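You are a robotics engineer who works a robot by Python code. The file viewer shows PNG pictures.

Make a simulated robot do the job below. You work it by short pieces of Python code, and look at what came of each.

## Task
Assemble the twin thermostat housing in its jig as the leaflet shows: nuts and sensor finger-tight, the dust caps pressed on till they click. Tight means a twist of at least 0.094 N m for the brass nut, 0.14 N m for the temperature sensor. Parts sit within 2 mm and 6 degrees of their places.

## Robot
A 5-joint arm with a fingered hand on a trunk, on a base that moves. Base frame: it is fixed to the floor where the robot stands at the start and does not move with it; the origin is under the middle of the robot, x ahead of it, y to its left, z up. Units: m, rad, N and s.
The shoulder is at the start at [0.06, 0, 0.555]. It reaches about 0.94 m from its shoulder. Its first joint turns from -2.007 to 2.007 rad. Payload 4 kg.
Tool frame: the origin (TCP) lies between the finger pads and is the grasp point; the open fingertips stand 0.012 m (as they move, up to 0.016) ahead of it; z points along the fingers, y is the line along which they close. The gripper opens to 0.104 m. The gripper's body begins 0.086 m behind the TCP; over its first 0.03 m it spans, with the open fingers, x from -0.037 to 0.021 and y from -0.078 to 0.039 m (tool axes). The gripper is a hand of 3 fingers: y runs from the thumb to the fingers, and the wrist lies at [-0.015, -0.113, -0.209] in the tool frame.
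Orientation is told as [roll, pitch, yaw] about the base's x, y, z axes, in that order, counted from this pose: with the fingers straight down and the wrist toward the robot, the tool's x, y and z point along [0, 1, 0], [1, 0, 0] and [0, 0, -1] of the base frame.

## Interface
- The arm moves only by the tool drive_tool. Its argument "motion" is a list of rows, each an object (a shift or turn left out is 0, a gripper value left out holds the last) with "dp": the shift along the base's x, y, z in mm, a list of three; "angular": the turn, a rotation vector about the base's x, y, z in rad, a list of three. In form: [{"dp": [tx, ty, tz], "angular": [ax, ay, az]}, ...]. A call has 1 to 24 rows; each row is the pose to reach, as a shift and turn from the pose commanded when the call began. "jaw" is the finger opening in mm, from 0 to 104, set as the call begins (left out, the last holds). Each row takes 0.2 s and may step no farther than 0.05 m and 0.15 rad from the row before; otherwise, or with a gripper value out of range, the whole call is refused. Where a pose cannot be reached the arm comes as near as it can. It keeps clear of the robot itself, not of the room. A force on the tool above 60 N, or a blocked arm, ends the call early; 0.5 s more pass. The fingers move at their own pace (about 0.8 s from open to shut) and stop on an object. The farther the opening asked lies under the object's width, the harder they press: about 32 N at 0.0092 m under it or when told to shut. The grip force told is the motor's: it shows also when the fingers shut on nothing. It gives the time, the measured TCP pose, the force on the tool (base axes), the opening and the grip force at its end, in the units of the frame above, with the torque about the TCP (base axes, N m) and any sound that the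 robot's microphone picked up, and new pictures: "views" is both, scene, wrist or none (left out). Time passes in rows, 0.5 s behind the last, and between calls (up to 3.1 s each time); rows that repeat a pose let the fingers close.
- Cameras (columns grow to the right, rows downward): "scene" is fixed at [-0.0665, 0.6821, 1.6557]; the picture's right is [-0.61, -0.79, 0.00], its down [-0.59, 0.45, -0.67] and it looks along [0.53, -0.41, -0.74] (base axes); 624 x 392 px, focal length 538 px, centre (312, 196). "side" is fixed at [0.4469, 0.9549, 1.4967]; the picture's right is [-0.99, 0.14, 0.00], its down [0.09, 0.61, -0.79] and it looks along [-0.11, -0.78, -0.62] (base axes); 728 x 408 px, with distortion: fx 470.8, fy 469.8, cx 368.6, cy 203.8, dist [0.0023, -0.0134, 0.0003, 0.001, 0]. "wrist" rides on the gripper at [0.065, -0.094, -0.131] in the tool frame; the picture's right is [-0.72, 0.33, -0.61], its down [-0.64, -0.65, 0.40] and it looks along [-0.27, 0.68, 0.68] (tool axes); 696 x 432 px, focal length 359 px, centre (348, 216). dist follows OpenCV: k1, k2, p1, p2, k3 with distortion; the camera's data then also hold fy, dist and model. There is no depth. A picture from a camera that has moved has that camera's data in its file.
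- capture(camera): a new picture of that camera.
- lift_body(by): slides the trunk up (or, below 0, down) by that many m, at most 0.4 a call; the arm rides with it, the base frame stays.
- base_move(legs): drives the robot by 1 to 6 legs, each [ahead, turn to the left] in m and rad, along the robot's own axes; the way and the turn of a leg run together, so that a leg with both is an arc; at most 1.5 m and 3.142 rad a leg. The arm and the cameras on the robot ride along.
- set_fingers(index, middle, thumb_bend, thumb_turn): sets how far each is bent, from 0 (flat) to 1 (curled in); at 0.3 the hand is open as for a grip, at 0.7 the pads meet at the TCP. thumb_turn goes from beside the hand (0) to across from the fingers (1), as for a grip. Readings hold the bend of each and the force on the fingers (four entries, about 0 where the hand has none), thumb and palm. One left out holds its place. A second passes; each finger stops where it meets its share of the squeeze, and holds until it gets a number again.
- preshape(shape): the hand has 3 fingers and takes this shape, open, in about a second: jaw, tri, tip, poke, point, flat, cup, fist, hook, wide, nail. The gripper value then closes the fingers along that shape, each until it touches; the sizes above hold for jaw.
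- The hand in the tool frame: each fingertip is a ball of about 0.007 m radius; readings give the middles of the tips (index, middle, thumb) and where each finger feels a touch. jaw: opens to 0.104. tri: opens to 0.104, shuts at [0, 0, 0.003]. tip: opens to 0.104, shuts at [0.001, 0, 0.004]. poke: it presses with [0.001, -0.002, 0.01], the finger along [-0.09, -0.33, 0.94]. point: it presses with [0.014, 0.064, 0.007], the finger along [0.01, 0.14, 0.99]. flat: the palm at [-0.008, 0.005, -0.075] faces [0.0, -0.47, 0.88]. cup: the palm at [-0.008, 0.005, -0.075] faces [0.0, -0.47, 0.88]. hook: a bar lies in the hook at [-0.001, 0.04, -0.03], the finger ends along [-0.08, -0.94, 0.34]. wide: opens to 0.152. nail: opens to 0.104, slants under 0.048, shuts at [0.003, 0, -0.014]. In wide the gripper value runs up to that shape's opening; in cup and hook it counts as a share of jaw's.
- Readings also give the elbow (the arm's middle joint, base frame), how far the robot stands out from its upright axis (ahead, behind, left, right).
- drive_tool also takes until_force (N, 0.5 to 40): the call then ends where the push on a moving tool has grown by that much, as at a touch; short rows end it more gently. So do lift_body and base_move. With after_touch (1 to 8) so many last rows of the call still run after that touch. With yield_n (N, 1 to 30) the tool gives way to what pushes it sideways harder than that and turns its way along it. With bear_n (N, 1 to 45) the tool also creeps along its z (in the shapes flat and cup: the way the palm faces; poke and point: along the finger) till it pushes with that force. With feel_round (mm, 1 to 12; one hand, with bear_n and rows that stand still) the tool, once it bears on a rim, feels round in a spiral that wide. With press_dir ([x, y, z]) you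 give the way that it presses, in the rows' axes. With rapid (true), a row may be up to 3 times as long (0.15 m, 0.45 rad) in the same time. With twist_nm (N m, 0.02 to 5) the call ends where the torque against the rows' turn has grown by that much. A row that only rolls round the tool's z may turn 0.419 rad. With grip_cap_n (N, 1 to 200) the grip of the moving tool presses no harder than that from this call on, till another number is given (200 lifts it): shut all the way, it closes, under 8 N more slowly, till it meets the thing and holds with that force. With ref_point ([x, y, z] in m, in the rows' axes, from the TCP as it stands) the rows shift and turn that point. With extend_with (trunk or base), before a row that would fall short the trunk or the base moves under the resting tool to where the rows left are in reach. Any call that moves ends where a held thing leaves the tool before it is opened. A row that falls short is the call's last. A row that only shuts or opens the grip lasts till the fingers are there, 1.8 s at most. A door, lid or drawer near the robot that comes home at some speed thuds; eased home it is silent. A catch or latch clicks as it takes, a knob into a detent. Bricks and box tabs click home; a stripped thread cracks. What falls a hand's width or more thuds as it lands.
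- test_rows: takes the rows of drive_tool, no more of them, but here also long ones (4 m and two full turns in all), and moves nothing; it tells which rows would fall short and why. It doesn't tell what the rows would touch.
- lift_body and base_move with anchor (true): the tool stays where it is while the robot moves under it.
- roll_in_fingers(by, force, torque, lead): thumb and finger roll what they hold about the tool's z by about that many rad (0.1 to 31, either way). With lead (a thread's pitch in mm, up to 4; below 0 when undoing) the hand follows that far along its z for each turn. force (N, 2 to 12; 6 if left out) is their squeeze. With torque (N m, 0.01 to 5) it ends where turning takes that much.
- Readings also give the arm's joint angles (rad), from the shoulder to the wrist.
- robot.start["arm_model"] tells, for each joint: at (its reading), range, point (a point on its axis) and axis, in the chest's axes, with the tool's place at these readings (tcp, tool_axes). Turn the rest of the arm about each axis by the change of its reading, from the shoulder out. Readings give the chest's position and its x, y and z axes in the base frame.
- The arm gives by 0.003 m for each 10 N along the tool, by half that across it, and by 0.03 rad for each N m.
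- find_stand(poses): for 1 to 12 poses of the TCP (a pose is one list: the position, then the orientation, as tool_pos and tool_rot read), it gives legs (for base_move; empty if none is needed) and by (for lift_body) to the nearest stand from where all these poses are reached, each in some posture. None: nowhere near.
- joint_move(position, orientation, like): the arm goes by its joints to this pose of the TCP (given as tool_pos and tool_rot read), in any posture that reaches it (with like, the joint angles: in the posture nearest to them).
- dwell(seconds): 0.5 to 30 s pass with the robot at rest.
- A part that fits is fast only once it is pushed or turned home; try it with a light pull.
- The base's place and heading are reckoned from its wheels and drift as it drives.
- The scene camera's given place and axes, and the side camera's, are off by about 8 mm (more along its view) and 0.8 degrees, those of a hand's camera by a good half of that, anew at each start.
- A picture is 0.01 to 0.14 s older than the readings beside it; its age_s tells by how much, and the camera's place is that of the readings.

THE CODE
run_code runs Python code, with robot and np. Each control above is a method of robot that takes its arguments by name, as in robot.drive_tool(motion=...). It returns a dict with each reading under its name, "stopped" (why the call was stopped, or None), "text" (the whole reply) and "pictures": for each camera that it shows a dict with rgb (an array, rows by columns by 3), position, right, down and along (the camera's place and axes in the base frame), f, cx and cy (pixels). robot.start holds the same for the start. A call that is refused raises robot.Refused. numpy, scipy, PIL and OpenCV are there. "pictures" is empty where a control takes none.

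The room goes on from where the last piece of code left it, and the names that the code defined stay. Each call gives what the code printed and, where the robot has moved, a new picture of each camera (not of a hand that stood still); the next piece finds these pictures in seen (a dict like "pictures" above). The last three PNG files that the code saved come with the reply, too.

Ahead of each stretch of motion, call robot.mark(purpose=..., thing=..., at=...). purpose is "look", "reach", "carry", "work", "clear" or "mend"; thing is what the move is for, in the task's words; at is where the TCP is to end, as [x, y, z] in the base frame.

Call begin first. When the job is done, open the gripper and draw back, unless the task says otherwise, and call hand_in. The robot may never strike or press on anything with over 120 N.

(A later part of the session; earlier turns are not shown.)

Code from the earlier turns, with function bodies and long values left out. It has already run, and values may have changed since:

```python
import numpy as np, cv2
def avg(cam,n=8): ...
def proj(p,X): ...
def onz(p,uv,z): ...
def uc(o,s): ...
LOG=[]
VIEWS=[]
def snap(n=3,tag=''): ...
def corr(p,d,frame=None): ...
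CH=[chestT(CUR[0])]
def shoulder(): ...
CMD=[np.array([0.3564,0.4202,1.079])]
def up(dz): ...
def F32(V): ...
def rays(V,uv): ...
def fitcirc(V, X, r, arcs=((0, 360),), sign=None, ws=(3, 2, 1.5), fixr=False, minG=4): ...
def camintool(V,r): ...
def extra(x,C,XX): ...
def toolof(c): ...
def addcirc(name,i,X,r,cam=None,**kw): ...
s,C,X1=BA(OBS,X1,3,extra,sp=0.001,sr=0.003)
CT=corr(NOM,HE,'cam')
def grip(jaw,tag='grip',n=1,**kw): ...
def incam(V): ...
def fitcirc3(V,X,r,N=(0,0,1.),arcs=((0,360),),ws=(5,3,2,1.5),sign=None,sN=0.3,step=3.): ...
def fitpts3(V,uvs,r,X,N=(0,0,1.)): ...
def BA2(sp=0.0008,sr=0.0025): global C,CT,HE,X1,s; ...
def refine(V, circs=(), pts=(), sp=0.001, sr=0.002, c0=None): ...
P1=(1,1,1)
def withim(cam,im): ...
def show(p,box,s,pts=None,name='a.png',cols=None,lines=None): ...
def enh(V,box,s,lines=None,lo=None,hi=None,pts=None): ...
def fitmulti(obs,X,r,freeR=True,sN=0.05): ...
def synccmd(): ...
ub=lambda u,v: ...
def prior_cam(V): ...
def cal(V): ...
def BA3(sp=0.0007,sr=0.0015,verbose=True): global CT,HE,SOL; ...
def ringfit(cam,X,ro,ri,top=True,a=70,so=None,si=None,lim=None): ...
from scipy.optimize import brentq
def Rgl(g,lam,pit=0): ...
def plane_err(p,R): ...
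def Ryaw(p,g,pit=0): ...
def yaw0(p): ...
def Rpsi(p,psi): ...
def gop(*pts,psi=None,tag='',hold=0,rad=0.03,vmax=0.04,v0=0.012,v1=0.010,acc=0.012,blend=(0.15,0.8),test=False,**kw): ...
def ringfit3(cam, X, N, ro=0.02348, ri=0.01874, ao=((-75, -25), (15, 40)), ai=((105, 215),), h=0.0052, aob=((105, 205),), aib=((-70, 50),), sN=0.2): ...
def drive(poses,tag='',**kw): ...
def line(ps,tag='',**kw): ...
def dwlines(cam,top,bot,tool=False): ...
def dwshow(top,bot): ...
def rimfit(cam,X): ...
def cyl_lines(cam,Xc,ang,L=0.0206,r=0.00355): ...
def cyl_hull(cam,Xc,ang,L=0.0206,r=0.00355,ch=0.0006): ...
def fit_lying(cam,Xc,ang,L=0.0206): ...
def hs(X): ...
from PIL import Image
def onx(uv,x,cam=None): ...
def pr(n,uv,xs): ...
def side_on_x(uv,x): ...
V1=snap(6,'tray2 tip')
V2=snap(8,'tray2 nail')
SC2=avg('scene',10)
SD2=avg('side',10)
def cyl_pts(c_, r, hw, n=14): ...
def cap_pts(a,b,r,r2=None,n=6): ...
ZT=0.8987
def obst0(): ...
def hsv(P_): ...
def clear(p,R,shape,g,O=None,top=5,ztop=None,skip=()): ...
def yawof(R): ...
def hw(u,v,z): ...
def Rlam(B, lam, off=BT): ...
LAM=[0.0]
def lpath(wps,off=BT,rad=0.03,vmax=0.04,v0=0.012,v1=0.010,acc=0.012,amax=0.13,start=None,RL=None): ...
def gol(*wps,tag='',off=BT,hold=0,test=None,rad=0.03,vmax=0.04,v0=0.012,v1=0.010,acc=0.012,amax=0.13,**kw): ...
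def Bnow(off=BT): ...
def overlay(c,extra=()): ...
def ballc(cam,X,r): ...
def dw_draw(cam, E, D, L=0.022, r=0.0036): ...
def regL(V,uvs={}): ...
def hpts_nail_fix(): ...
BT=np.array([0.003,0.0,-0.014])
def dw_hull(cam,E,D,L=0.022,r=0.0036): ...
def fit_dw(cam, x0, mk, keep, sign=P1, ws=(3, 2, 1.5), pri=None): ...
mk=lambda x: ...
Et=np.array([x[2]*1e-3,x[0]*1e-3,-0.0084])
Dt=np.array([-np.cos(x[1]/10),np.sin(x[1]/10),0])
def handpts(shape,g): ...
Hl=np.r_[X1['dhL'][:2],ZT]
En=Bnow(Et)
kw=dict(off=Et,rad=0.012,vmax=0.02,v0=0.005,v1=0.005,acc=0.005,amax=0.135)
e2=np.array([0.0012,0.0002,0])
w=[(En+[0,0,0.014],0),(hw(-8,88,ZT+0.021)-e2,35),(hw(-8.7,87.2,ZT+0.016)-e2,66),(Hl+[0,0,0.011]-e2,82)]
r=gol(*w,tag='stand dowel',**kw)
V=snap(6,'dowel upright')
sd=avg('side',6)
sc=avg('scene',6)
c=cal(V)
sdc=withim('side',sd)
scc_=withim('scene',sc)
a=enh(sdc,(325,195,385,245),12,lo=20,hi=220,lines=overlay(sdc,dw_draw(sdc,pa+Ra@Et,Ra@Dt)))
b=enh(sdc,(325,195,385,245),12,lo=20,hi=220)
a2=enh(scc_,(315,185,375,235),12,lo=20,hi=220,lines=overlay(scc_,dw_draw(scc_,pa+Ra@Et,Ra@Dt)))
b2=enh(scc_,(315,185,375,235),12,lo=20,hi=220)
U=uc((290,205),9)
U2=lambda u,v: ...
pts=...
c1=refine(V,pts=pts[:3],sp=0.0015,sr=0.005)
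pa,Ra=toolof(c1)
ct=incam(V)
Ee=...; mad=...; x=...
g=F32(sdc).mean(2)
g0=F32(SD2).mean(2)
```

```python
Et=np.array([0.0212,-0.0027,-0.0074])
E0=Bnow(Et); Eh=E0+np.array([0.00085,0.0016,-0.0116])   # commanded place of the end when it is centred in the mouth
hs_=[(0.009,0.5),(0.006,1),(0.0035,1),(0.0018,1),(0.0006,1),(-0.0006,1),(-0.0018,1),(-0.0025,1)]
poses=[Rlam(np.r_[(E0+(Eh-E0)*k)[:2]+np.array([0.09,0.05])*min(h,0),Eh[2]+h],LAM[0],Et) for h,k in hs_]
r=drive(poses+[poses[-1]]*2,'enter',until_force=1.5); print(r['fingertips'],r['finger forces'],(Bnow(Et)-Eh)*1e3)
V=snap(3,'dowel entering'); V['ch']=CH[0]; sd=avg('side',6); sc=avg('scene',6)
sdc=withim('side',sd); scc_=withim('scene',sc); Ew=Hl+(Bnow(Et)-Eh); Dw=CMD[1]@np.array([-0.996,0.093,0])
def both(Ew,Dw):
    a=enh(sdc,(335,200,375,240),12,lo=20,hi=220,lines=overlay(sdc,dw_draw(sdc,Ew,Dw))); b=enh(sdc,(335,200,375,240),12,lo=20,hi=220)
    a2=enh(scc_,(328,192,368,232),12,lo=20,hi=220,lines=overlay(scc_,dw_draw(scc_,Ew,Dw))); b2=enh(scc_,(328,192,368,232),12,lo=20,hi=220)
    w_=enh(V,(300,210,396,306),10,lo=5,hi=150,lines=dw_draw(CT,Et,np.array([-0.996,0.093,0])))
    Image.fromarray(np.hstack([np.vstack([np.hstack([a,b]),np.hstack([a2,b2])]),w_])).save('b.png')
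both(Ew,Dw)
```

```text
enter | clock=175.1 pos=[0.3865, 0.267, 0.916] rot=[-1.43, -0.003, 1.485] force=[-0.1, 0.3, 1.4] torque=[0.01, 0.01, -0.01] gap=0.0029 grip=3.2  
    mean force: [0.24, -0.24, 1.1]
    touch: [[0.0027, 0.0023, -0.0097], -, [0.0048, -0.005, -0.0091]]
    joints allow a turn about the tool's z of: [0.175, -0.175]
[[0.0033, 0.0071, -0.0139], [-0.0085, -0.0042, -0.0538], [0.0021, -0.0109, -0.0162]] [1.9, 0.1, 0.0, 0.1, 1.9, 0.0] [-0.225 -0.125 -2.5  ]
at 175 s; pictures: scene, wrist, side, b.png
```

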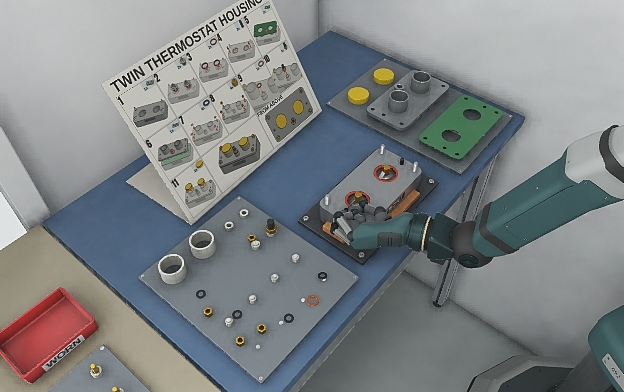

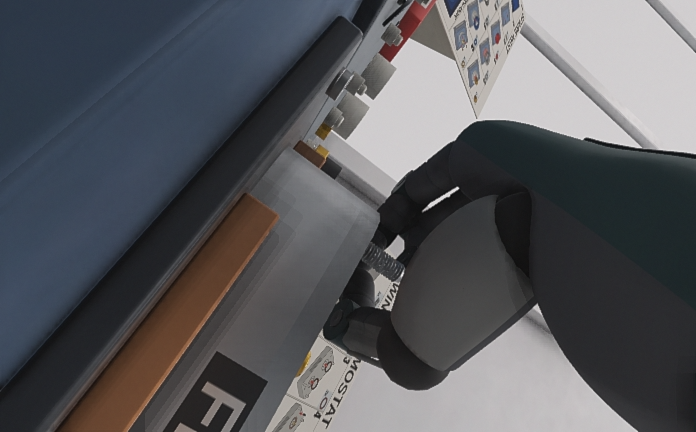

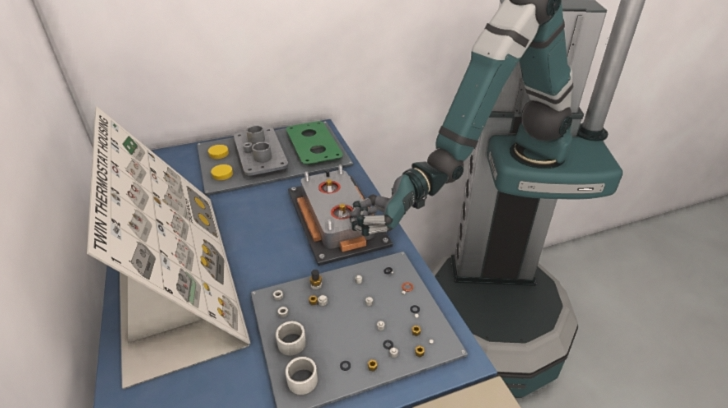

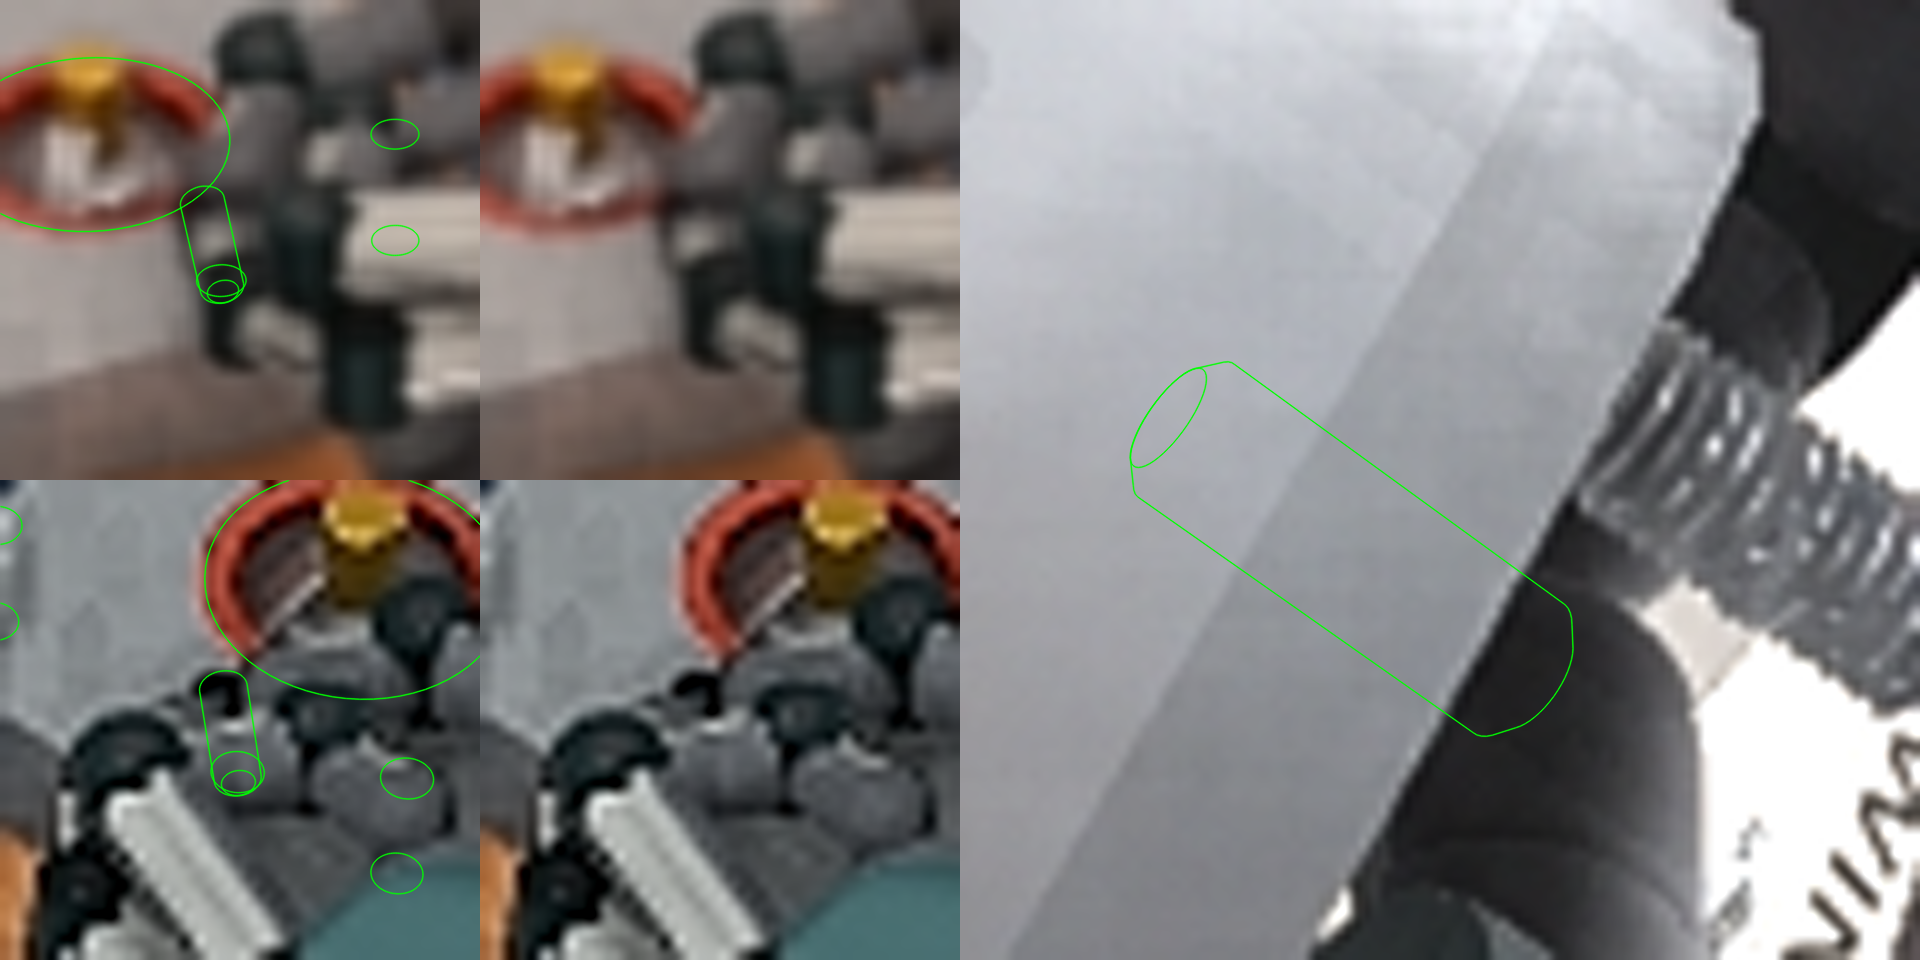

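```python
Vh=VIEWS[-2]; print(Vh['tag'])
V=snap(8,'dowel entering2'); V['ch']=CH[0]
c2=corr(cal(V),c1['dx'])
a=enh(V,(345,225,425,305),10,lo=10,hi=200,lines=overlay(c2)); b=enh(V,(315,50,395,130),10,lo=10,hi=220,lines=overlay(c2))
Image.fromarray(np.hstack([a,b])).save('a.png')
p2,R2=toolof(c2); print((p2+R2@Et-Hl)*1e3)
sc_h=seen['scene']
```

```text
dowel upright
[ 0.0658  0.1632 -2.2668]
at 175 s; pictures: a.png
```

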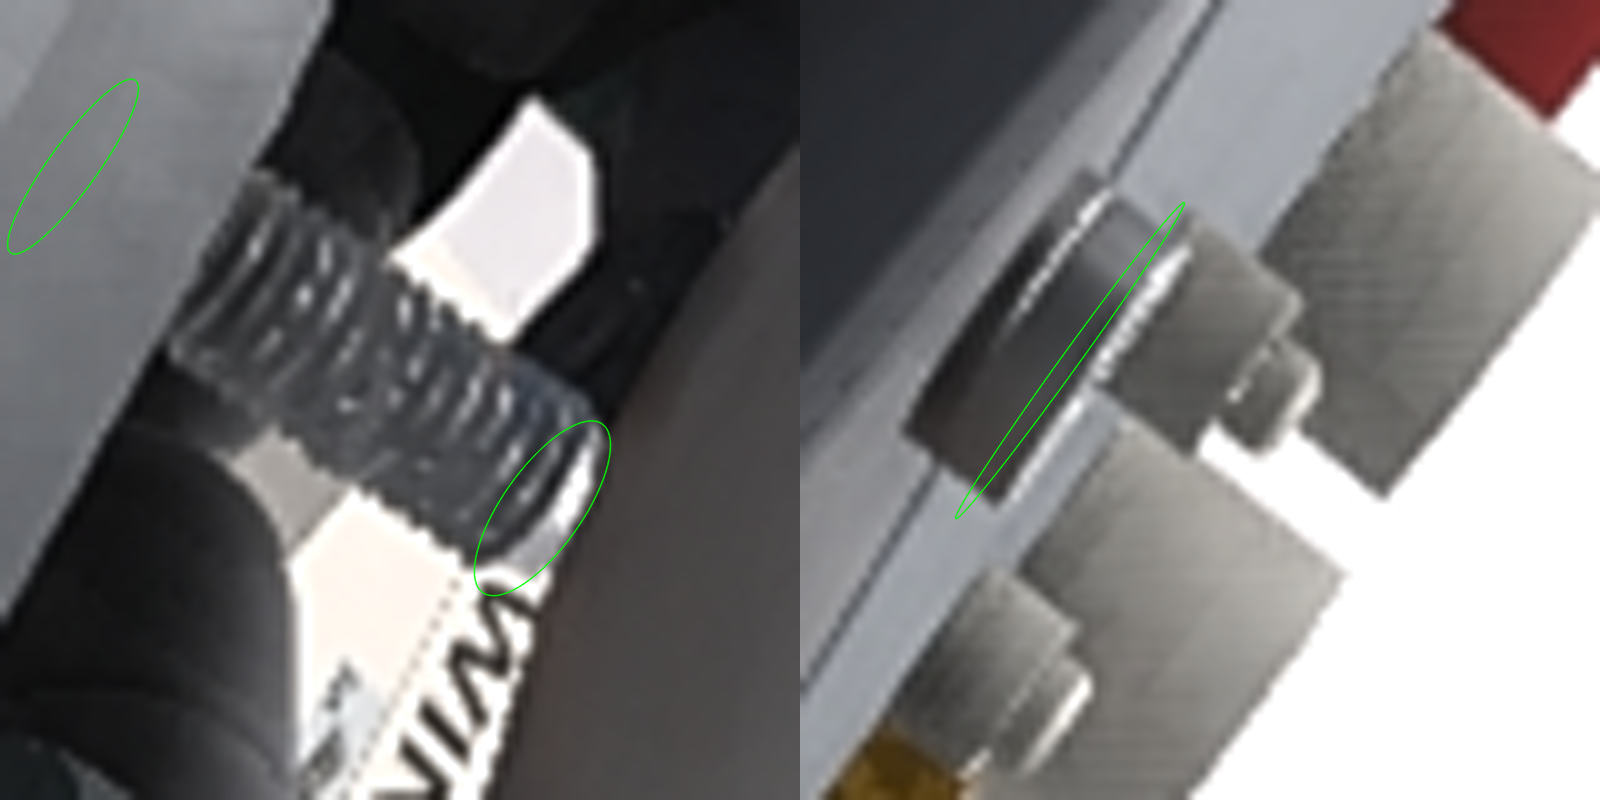

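```python
PIT=[0.0]
def Rlam(B,lam,off=BT,pit=None):
    pit=PIT[0] if pit is None else pit
    def e(g): R=Rgl(g,-lam,pit); return plane_err(np.array(B)-R@off,R)
    b=np.arctan2(*(np.array(B)-shoulder())[1::-1]); g0=b+np.arctan(np.sin(lam)/0.7547)
    g=brentq(e,g0-0.4,g0+0.4); R=Rgl(g,-lam,pit); return np.array(B)-R@off,R
Dn=np.array([-0.996,0.093,0]); Mt=Et+Dn*0.002
M0=Bnow(Mt)
for lam,pit in ((82,0),(87,-3.5),(89,-4.5)):
    p,R=Rlam(M0+[0.0012,0,-0.0025],np.radians(lam),Mt,np.radians(pit)); print(lam,pit,np.round(R@Dn,3),clear(p,R,'nail',4,top=3),[q for q in clear(p,R,'nail',20,top=400) if q[1] in('cam',)][:1],clear(p,R,'nail',20,top=2))
```

```text
82 0 [0.146 0.081 0.986] [(2.8, 'tprox', 'studNL'), (3.4, 'thenar', 'studNL'), (4.1, 'mtip', 'studNL')] [(20.9, 'cam', 'bench')] [(4.1, 'mtip', 'studNL'), (4.9, 'tIP', 'top')]
87 -3.5 [0.055 0.028 0.998] [(1.4, 'mtip', 'studNL'), (2.4, 'tIP', 'top'), (3.4, 'tprox', 'top')] [(16.1, 'cam', 'bench')] [(1.4, 'mtip', 'studNL'), (2.0, 'tIP', 'top')]
89 -4.5 [0.018 0.013 1.   ] [(1.0, 'mtip', 'studNL'), (1.3, 'tIP', 'top'), (1.5, 'tprox', 'top')] [(13.9, 'cam', 'bench')] [(0.8, 'tIP', 'top'), (1.0, 'mtip', 'studNL')]
at 175 s; pictures: none, as the robot has not moved
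```

```python
poses=[Rlam(M0+[0,0,dz],np.radians(l),Mt,np.radians(p_)) for l,p_,dz in ((83.3,-1,0),(84.7,-2,0),(86,-3,0),(86,-3,-0.0006),(86,-3,-0.0012),(86,-3,-0.0012),(86,-3,-0.0012),(86,-3,-0.0012))]
LAM[0]=np.radians(86); PIT[0]=np.radians(-3)
r=drive(poses,'plumb',until_force=2.0); print(r['fingertips'],r['finger forces'],(Bnow(Et)-Eh)*1e3)
Vp=V; V=snap(4,'plumb'); V['ch']=CH[0]; scp=sc; sd=avg('side',6); sc=avg('scene',8)
sdc=withim('side',sd); scc_=withim('scene',sc); Ew=Hl+(Bnow(Et)-Eh)-[0,0,0.0006]; Dw=CMD[1]@Dn; both(Ew,Dw)
Image.fromarray(np.hstack([enh(v,(315,180,425,350),5,lo=5,hi=120) for v in (Vh,Vp,V)])).save('a.png')
```

```text
plumb | clock=176.9 pos=[0.3853, 0.2659, 0.9172] rot=[-1.503, -0.054, 1.49] force=[-0.2, -0.6, 1.1] torque=[-0.02, 0.01, -0.02] gap=0.0029 grip=3.4  
    mean force: [-0.33, -0.39, 1.01]
    touch: [[0.0014, 0.0025, -0.0085], -, [0.0056, -0.0064, -0.0086]]
    joints allow a turn about the tool's z of: [0.175, -0.175]
[[0.0033, 0.0071, -0.0139], [-0.0085, -0.0042, -0.0538], [0.0021, -0.0109, -0.0162]] [1.8, 0.0, 0.1, 0.1, 2.1, 0.0] [-0.0783 -0.033  -3.7215]
at 177 s; pictures: scene, wrist, side, b.png, a.png
```

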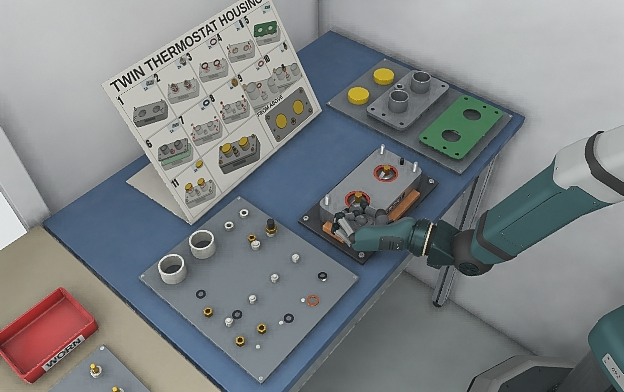

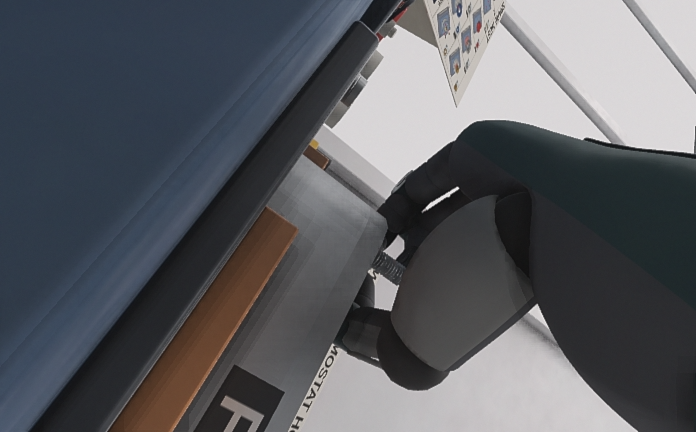

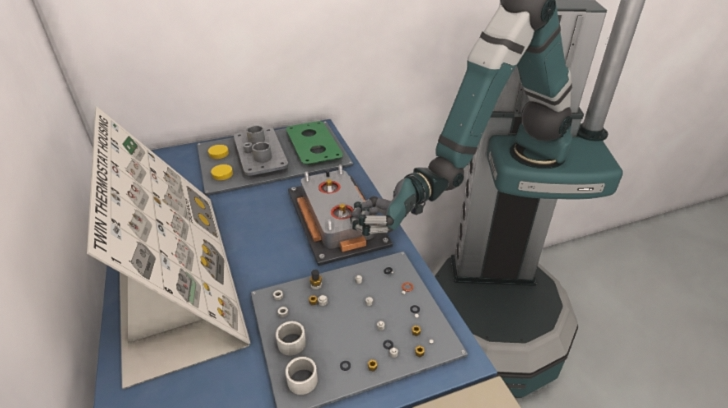

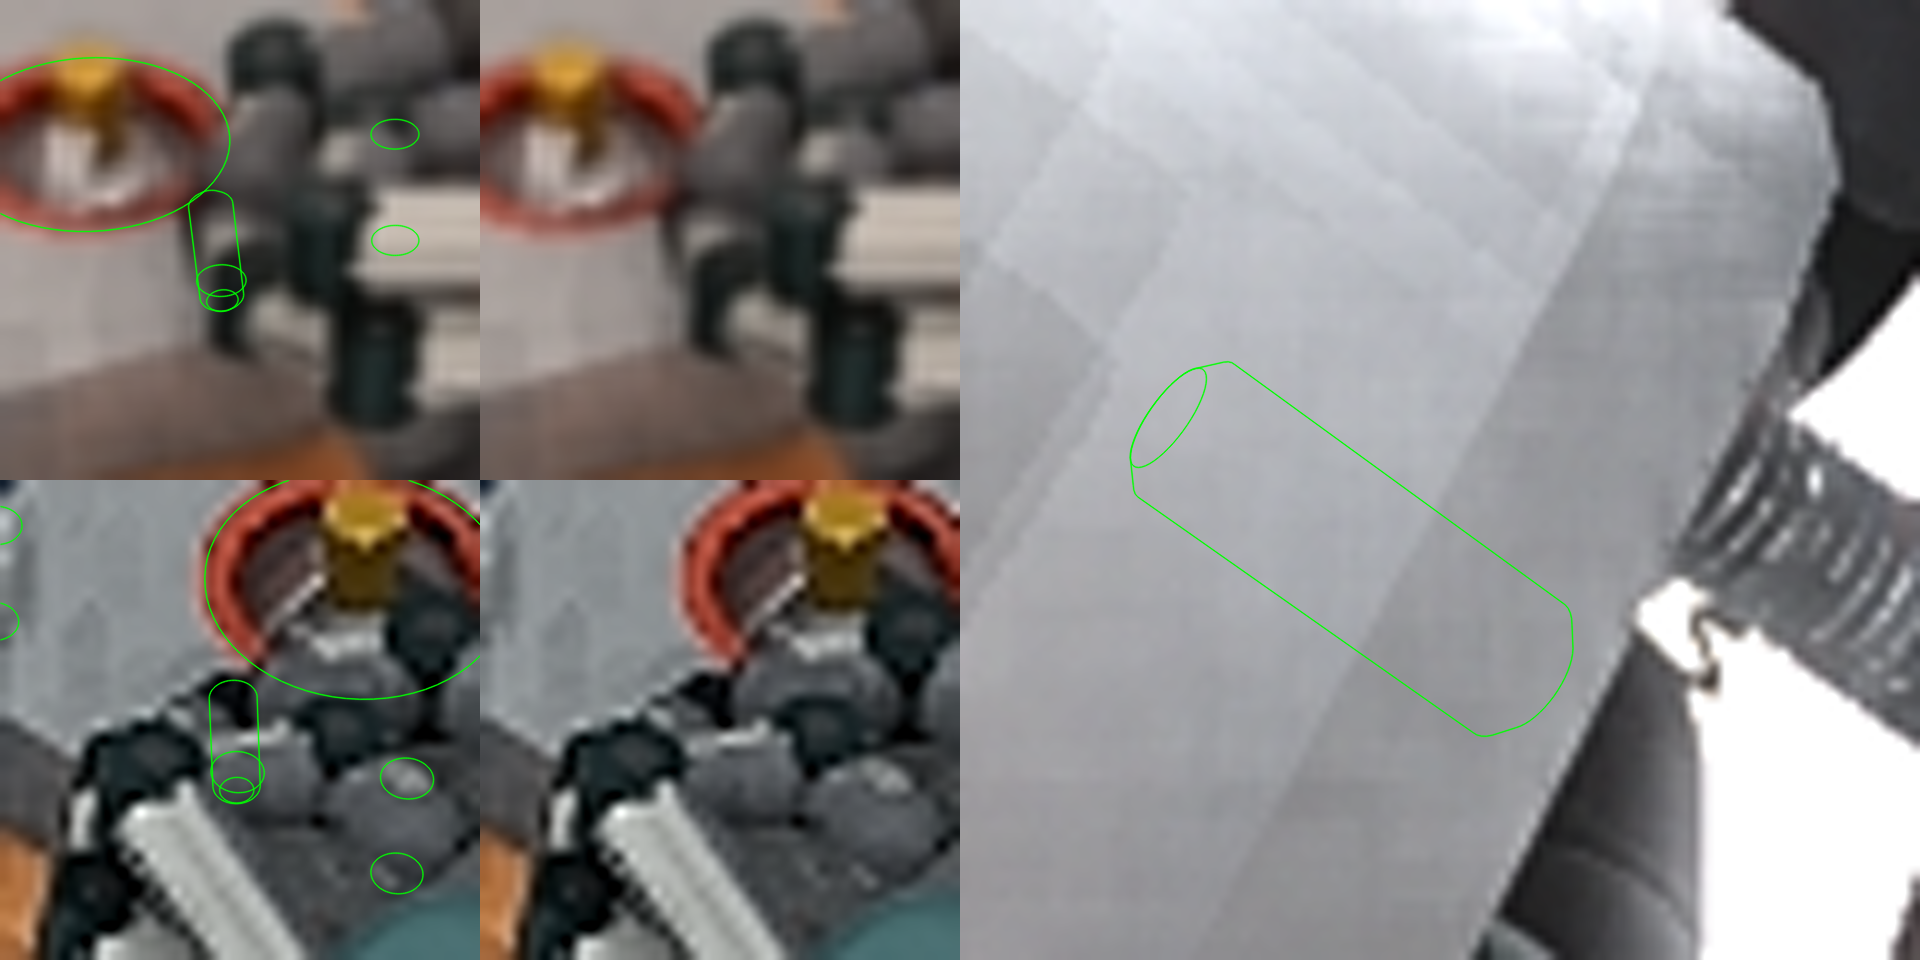

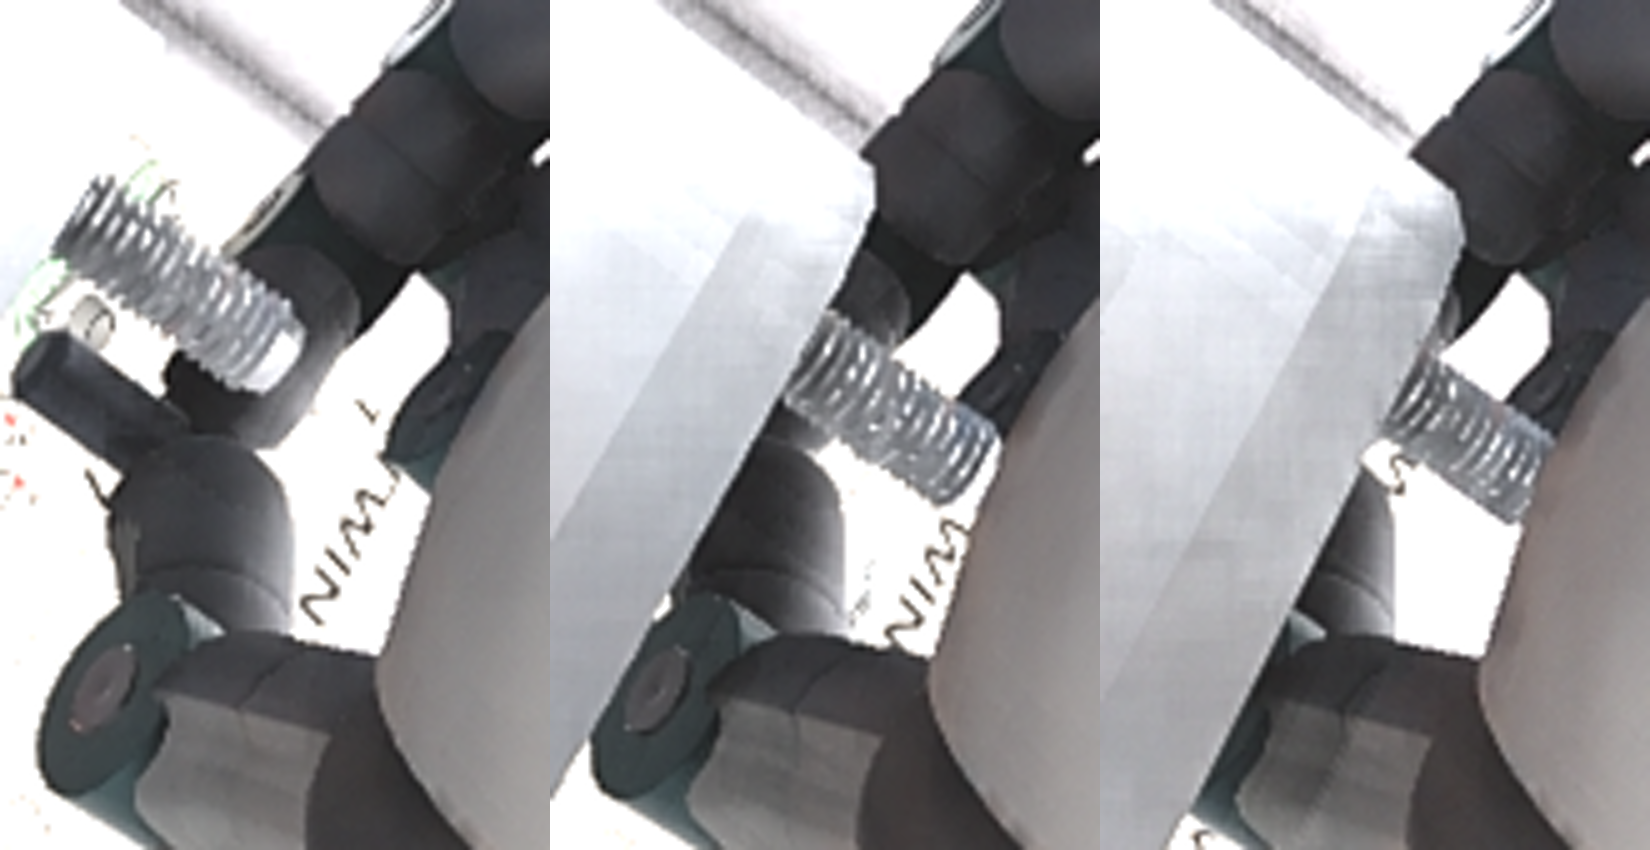

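```python
for tag,rr in LOG:
    if tag in('insert','home'): print(tag,rr['tool_pos'],rr['contact_force'],rr['stopped'],[l for l in rr['text'].split('\n') if 'mean' in l])
scp=sc; sdp=sd
r=grip(7.5,'loosen',n=3)
V=snap(2,'loosened'); V['ch']=CH[0]; sd=avg('side',8); sc=avg('scene',8)
sdc=withim('side',sd); scc_=withim('scene',sc)
Z=np.array([0,0,1.]); 
row1=[enh(withim('scene',s_),(330,195,362,227),15,lo=10,hi=200,lines=l_) for s_,l_ in ((scp,None),(sc,None),(sc,dw_draw(scc_,Hl-[0,0,0.009],Z)))]
row2=[enh(withim('side',s_),(338,202,370,234),15,lo=10,hi=200,lines=l_) for s_,l_ in ((sdp,None),(sd,None),(sd,dw_draw(sdc,Hl-[0,0,0.009],Z)))]
Image.fromarray(np.vstack([np.hstack(row1),np.hstack(row2)])).save('b.png')
```

```text
insert [0.4192, 0.0907, 0.9138] [0.1, 0.8, 1.2] None []
home [0.4193, 0.0908, 0.9135] [-0.6, 0.8, 2.2] None []
insert [0.3732, 0.261, 0.913] [-0.1, -0.2, 0.4] None []
home [0.3725, 0.2616, 0.9123] [-0.1, 0.9, 3.7] None []
loosen | clock=178.2 pos=[0.3839, 0.2658, 0.9155] rot=[-1.503, -0.054, 1.49] force=[0.2, -0.2, -0.8] torque=[0.0, 0.0, 0.02] gap=0.0089 grip=0.0  
    mean force: [-0.02, -0.16, 0.32]
    joints allow a turn about the tool's z of: [0.175, -0.175]
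   tips [[0.0026, 0.0109, -0.0137], [-0.0086, -0.0046, -0.0476], [0.0031, -0.0116, -0.0159]] ff [0.0, 0.0, 0.0, 0.1, 0.0, 0.0]
at 178 s; pictures: scene, wrist, side, b.png
```

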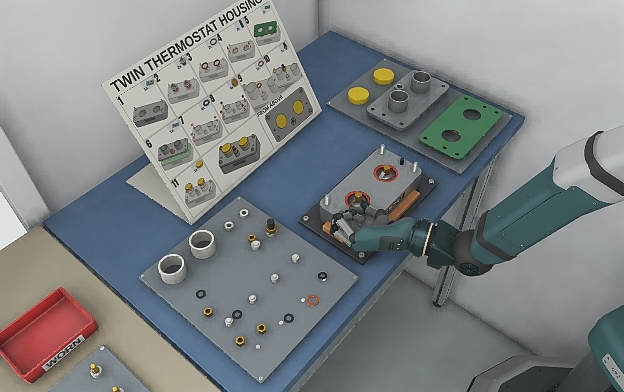

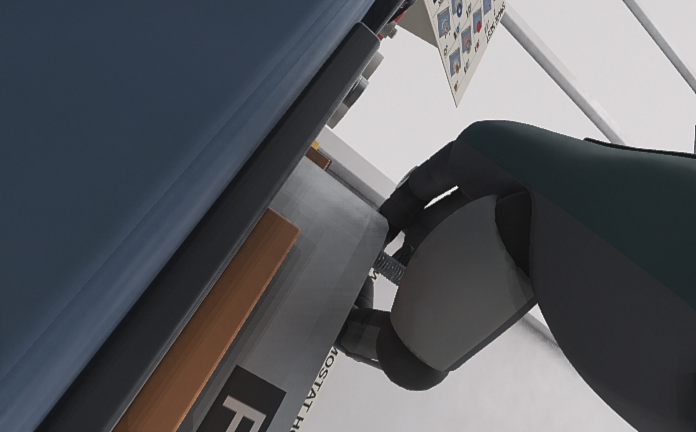

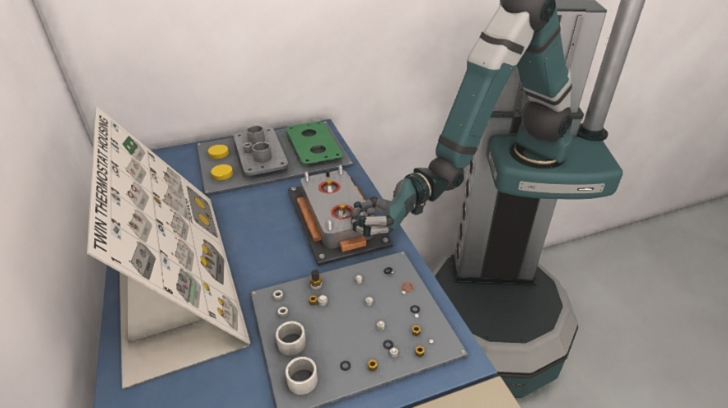

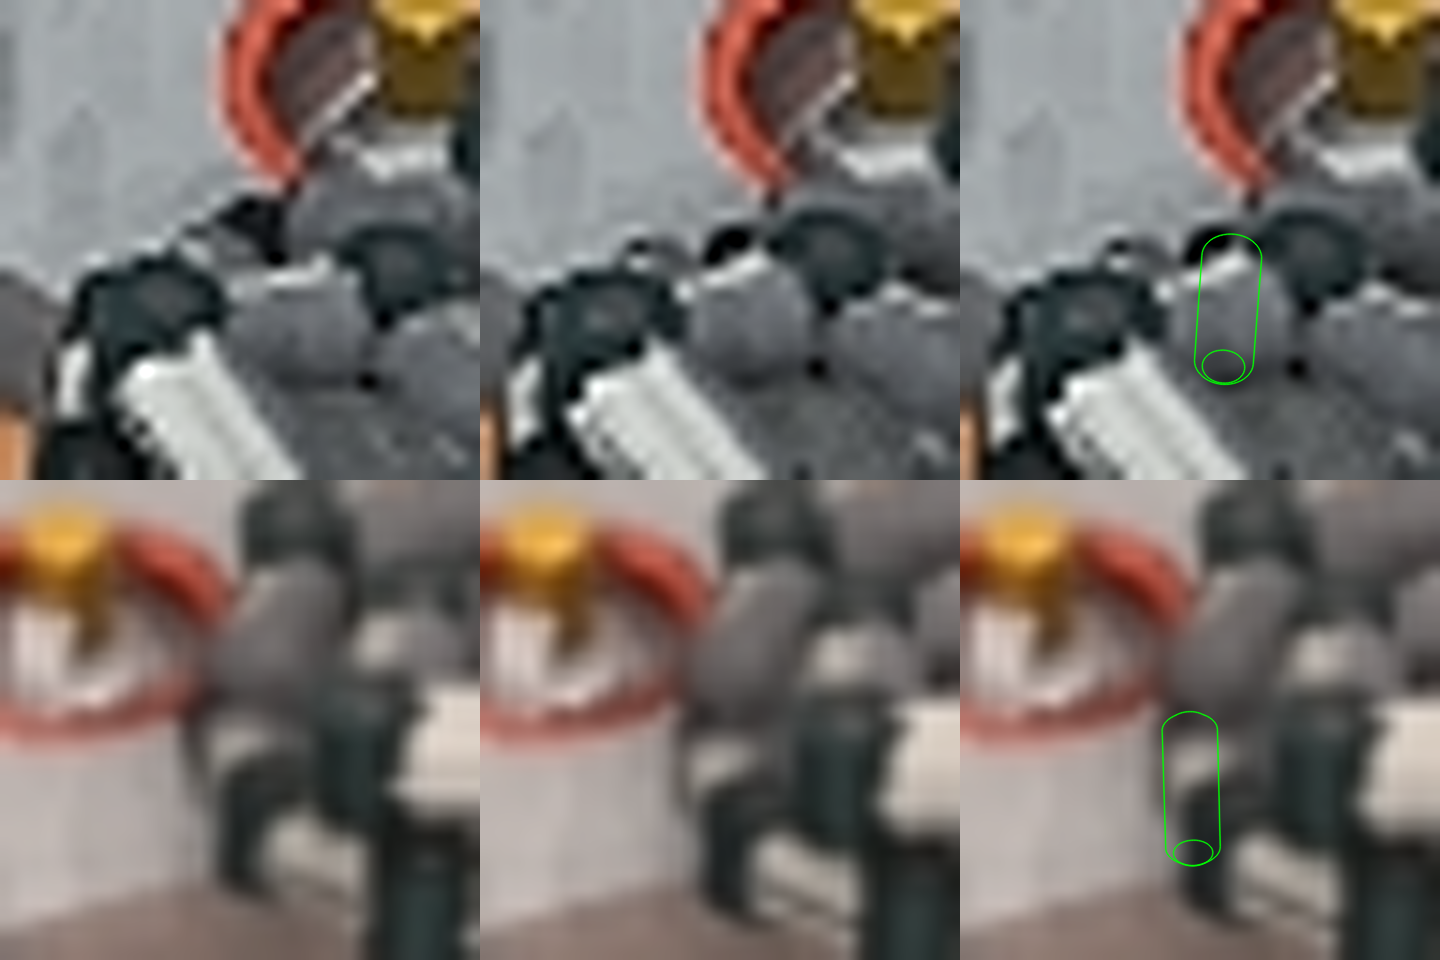

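```python
cg=cal(V2); cg1=cal(V1)
G={}
for k,uv,cam in (('FL',(216.3,126.3),cg),('dL',(207.7,171),cg),('NL',(201.3,202.7),cg),('dR',(371.7,228.3),cg),('NR',(373.5,254),cg),('FR',(369,191),cg1),('bL',(256.3,179.7),cg),('bR',(340,210),cg)):
    X=onz(cam,uv,0.8715); f_=fitcirc(cam,X,0.019 if k[0]=='b' else 0.0046,sign=P1,ws=(2,1.5,1.2)); G[k]=f_; print(k,f_['X'],round(f_['r']*1e3,2),round(f_['mad'],2),f_['n'])
P_={k:v['X'] for k,v in G.items()}
for a,b in (('FL','NL'),('FR','NR'),('FL','FR'),('NL','NR'),('dL','dR'),('bL','bR'),('dL','NL')): d=P_[a]-P_[b]; print(a,b,round(np.linalg.norm(d)*1e3,1),round(np.degrees(np.arctan2(d[1],d[0])),2))
Image.fromarray(enh(V2,(170,100,400,280),6,lo=20,hi=150,pts=np.vstack([v['E'] for v in G.values()])[::3])).save('a.png')
Image.fromarray(np.vstack([enh(SC2,(395,85,515,170),8,lo=20,hi=200),enh(SD2,(240,110,360,185),8,lo=20,hi=200)])).save('b.png')
```

```text
FL [ 0.4639 -0.0237  0.8715] 4.44 0.1 90
dL [ 0.4175 -0.0352  0.8715] 4.12 0.06 90
NL [ 0.3885 -0.0423  0.8715] 4.43 0.09 90
dR [ 0.4596 -0.2054  0.8715] 3.94 0.13 90
NR [ 0.4308 -0.2125  0.8715] 4.24 0.14 90
FR [ 0.5064 -0.1932  0.8715] 4.23 0.17 90
bL [ 0.4362 -0.0736  0.8715] 20.15 0.08 90
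bR [ 0.4583 -0.1625  0.8715] 20.11 0.14 87
FL NL 77.6 13.87
FR NR 78.0 14.34
FL FR 174.8 104.07
NL NR 175.4 103.96
dL dR 175.4 103.91
bL bR 91.6 103.97
dL NL 29.8 13.79
at 178 s; pictures: a.png, b.png
```

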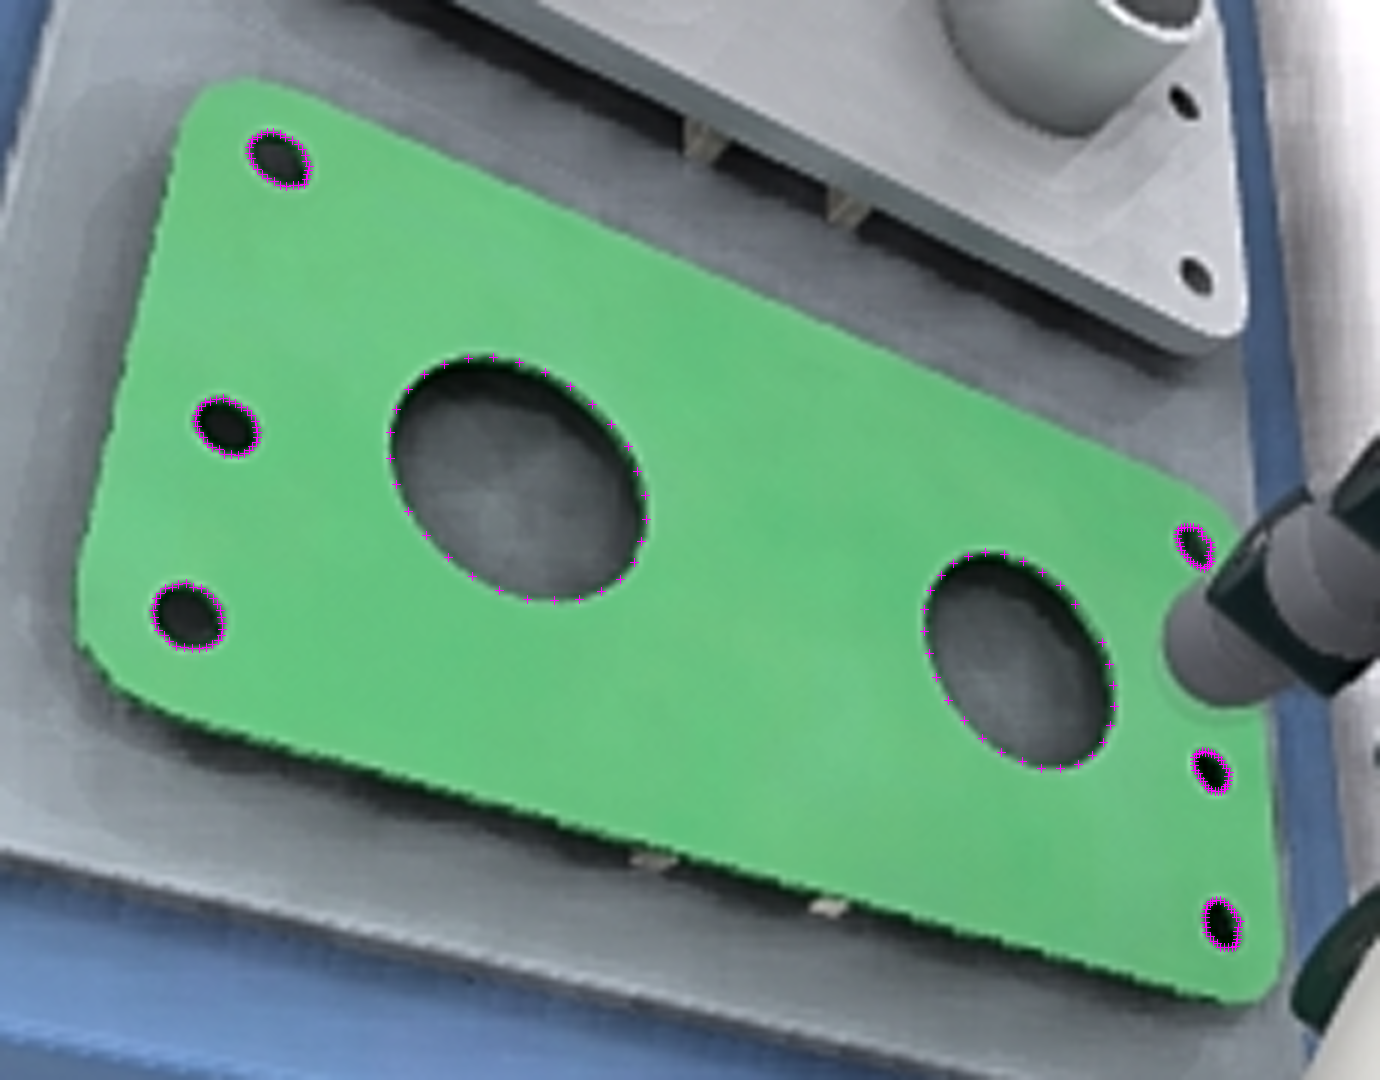

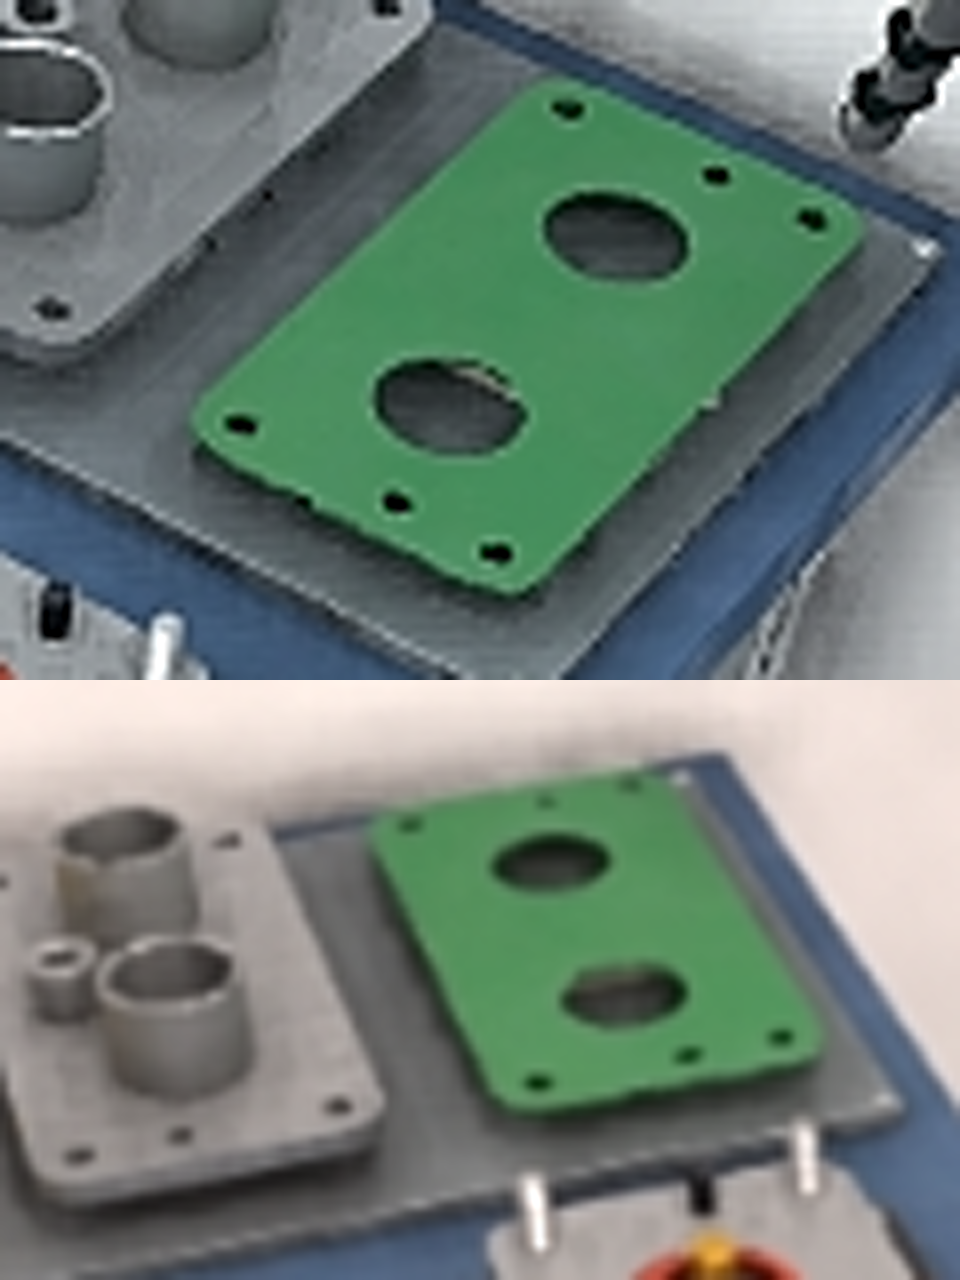

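```python
GC=np.mean([P_[k] for k in ('FL','NL','FR','NR')],0); GA=np.radians(13.97); print(GC)
def loc(X,C_,A_): d=np.array(X)[:2]-C_[:2]; return np.round(np.array([d@[np.cos(A_),np.sin(A_)],d@[-np.sin(A_),np.cos(A_)]])*1e3,1)
U=uc((170,100),6)
for nm,uvs,z in (('far',[(400,133),(700,268),(1000,402)],0.8715),('near',[(250,740),(560,822),(950,928),(1150,983)],0.8715),('left',[(165,200),(120,400),(85,560)],0.8715),('right',[(1272,800),(1279,900)],0.8715),('rib bottom',[(633,862),(672,868),(812,908),(845,915)],0.8567),('rib top?',[(633,862),(672,868),(812,908),(845,915)],0.868)):
    print(nm,[loc(onz(cg,U(*uv),z),GC,GA).tolist() for uv in uvs])
a=enh(V2,(200,0,390,170),7,lo=20,hi=170); Image.fromarray(a).save('a.png')
Image.fromarray(np.vstack([enh(V2,(260,225,330,262),14,lo=20,hi=150),enh(V2,(265,105,335,150),14,lo=20,hi=150)])).save('b.png')
```

```text
[ 0.4474 -0.1179  0.8715]
far [[53.2, 71.1], [52.8, 19.3], [52.5, -42.3]]
near [[-53.6, 77.5], [-53.3, 34.9], [-53.4, -30.5], [-53.5, -70.7]]
left [[23.6, 101.2], [-10.7, 101.1], [-35.4, 100.9]]
right [[-10.9, -102.5], [-30.9, -102.0]]
rib bottom [[-48.7, 16.2], [-48.0, 9.8], [-48.5, -14.8], [-48.2, -20.9]]
rib top? [[-54.6, 21.8], [-53.9, 15.6], [-54.3, -7.9], [-54.0, -13.7]]
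at 178 s; pictures: a.png, b.png
```

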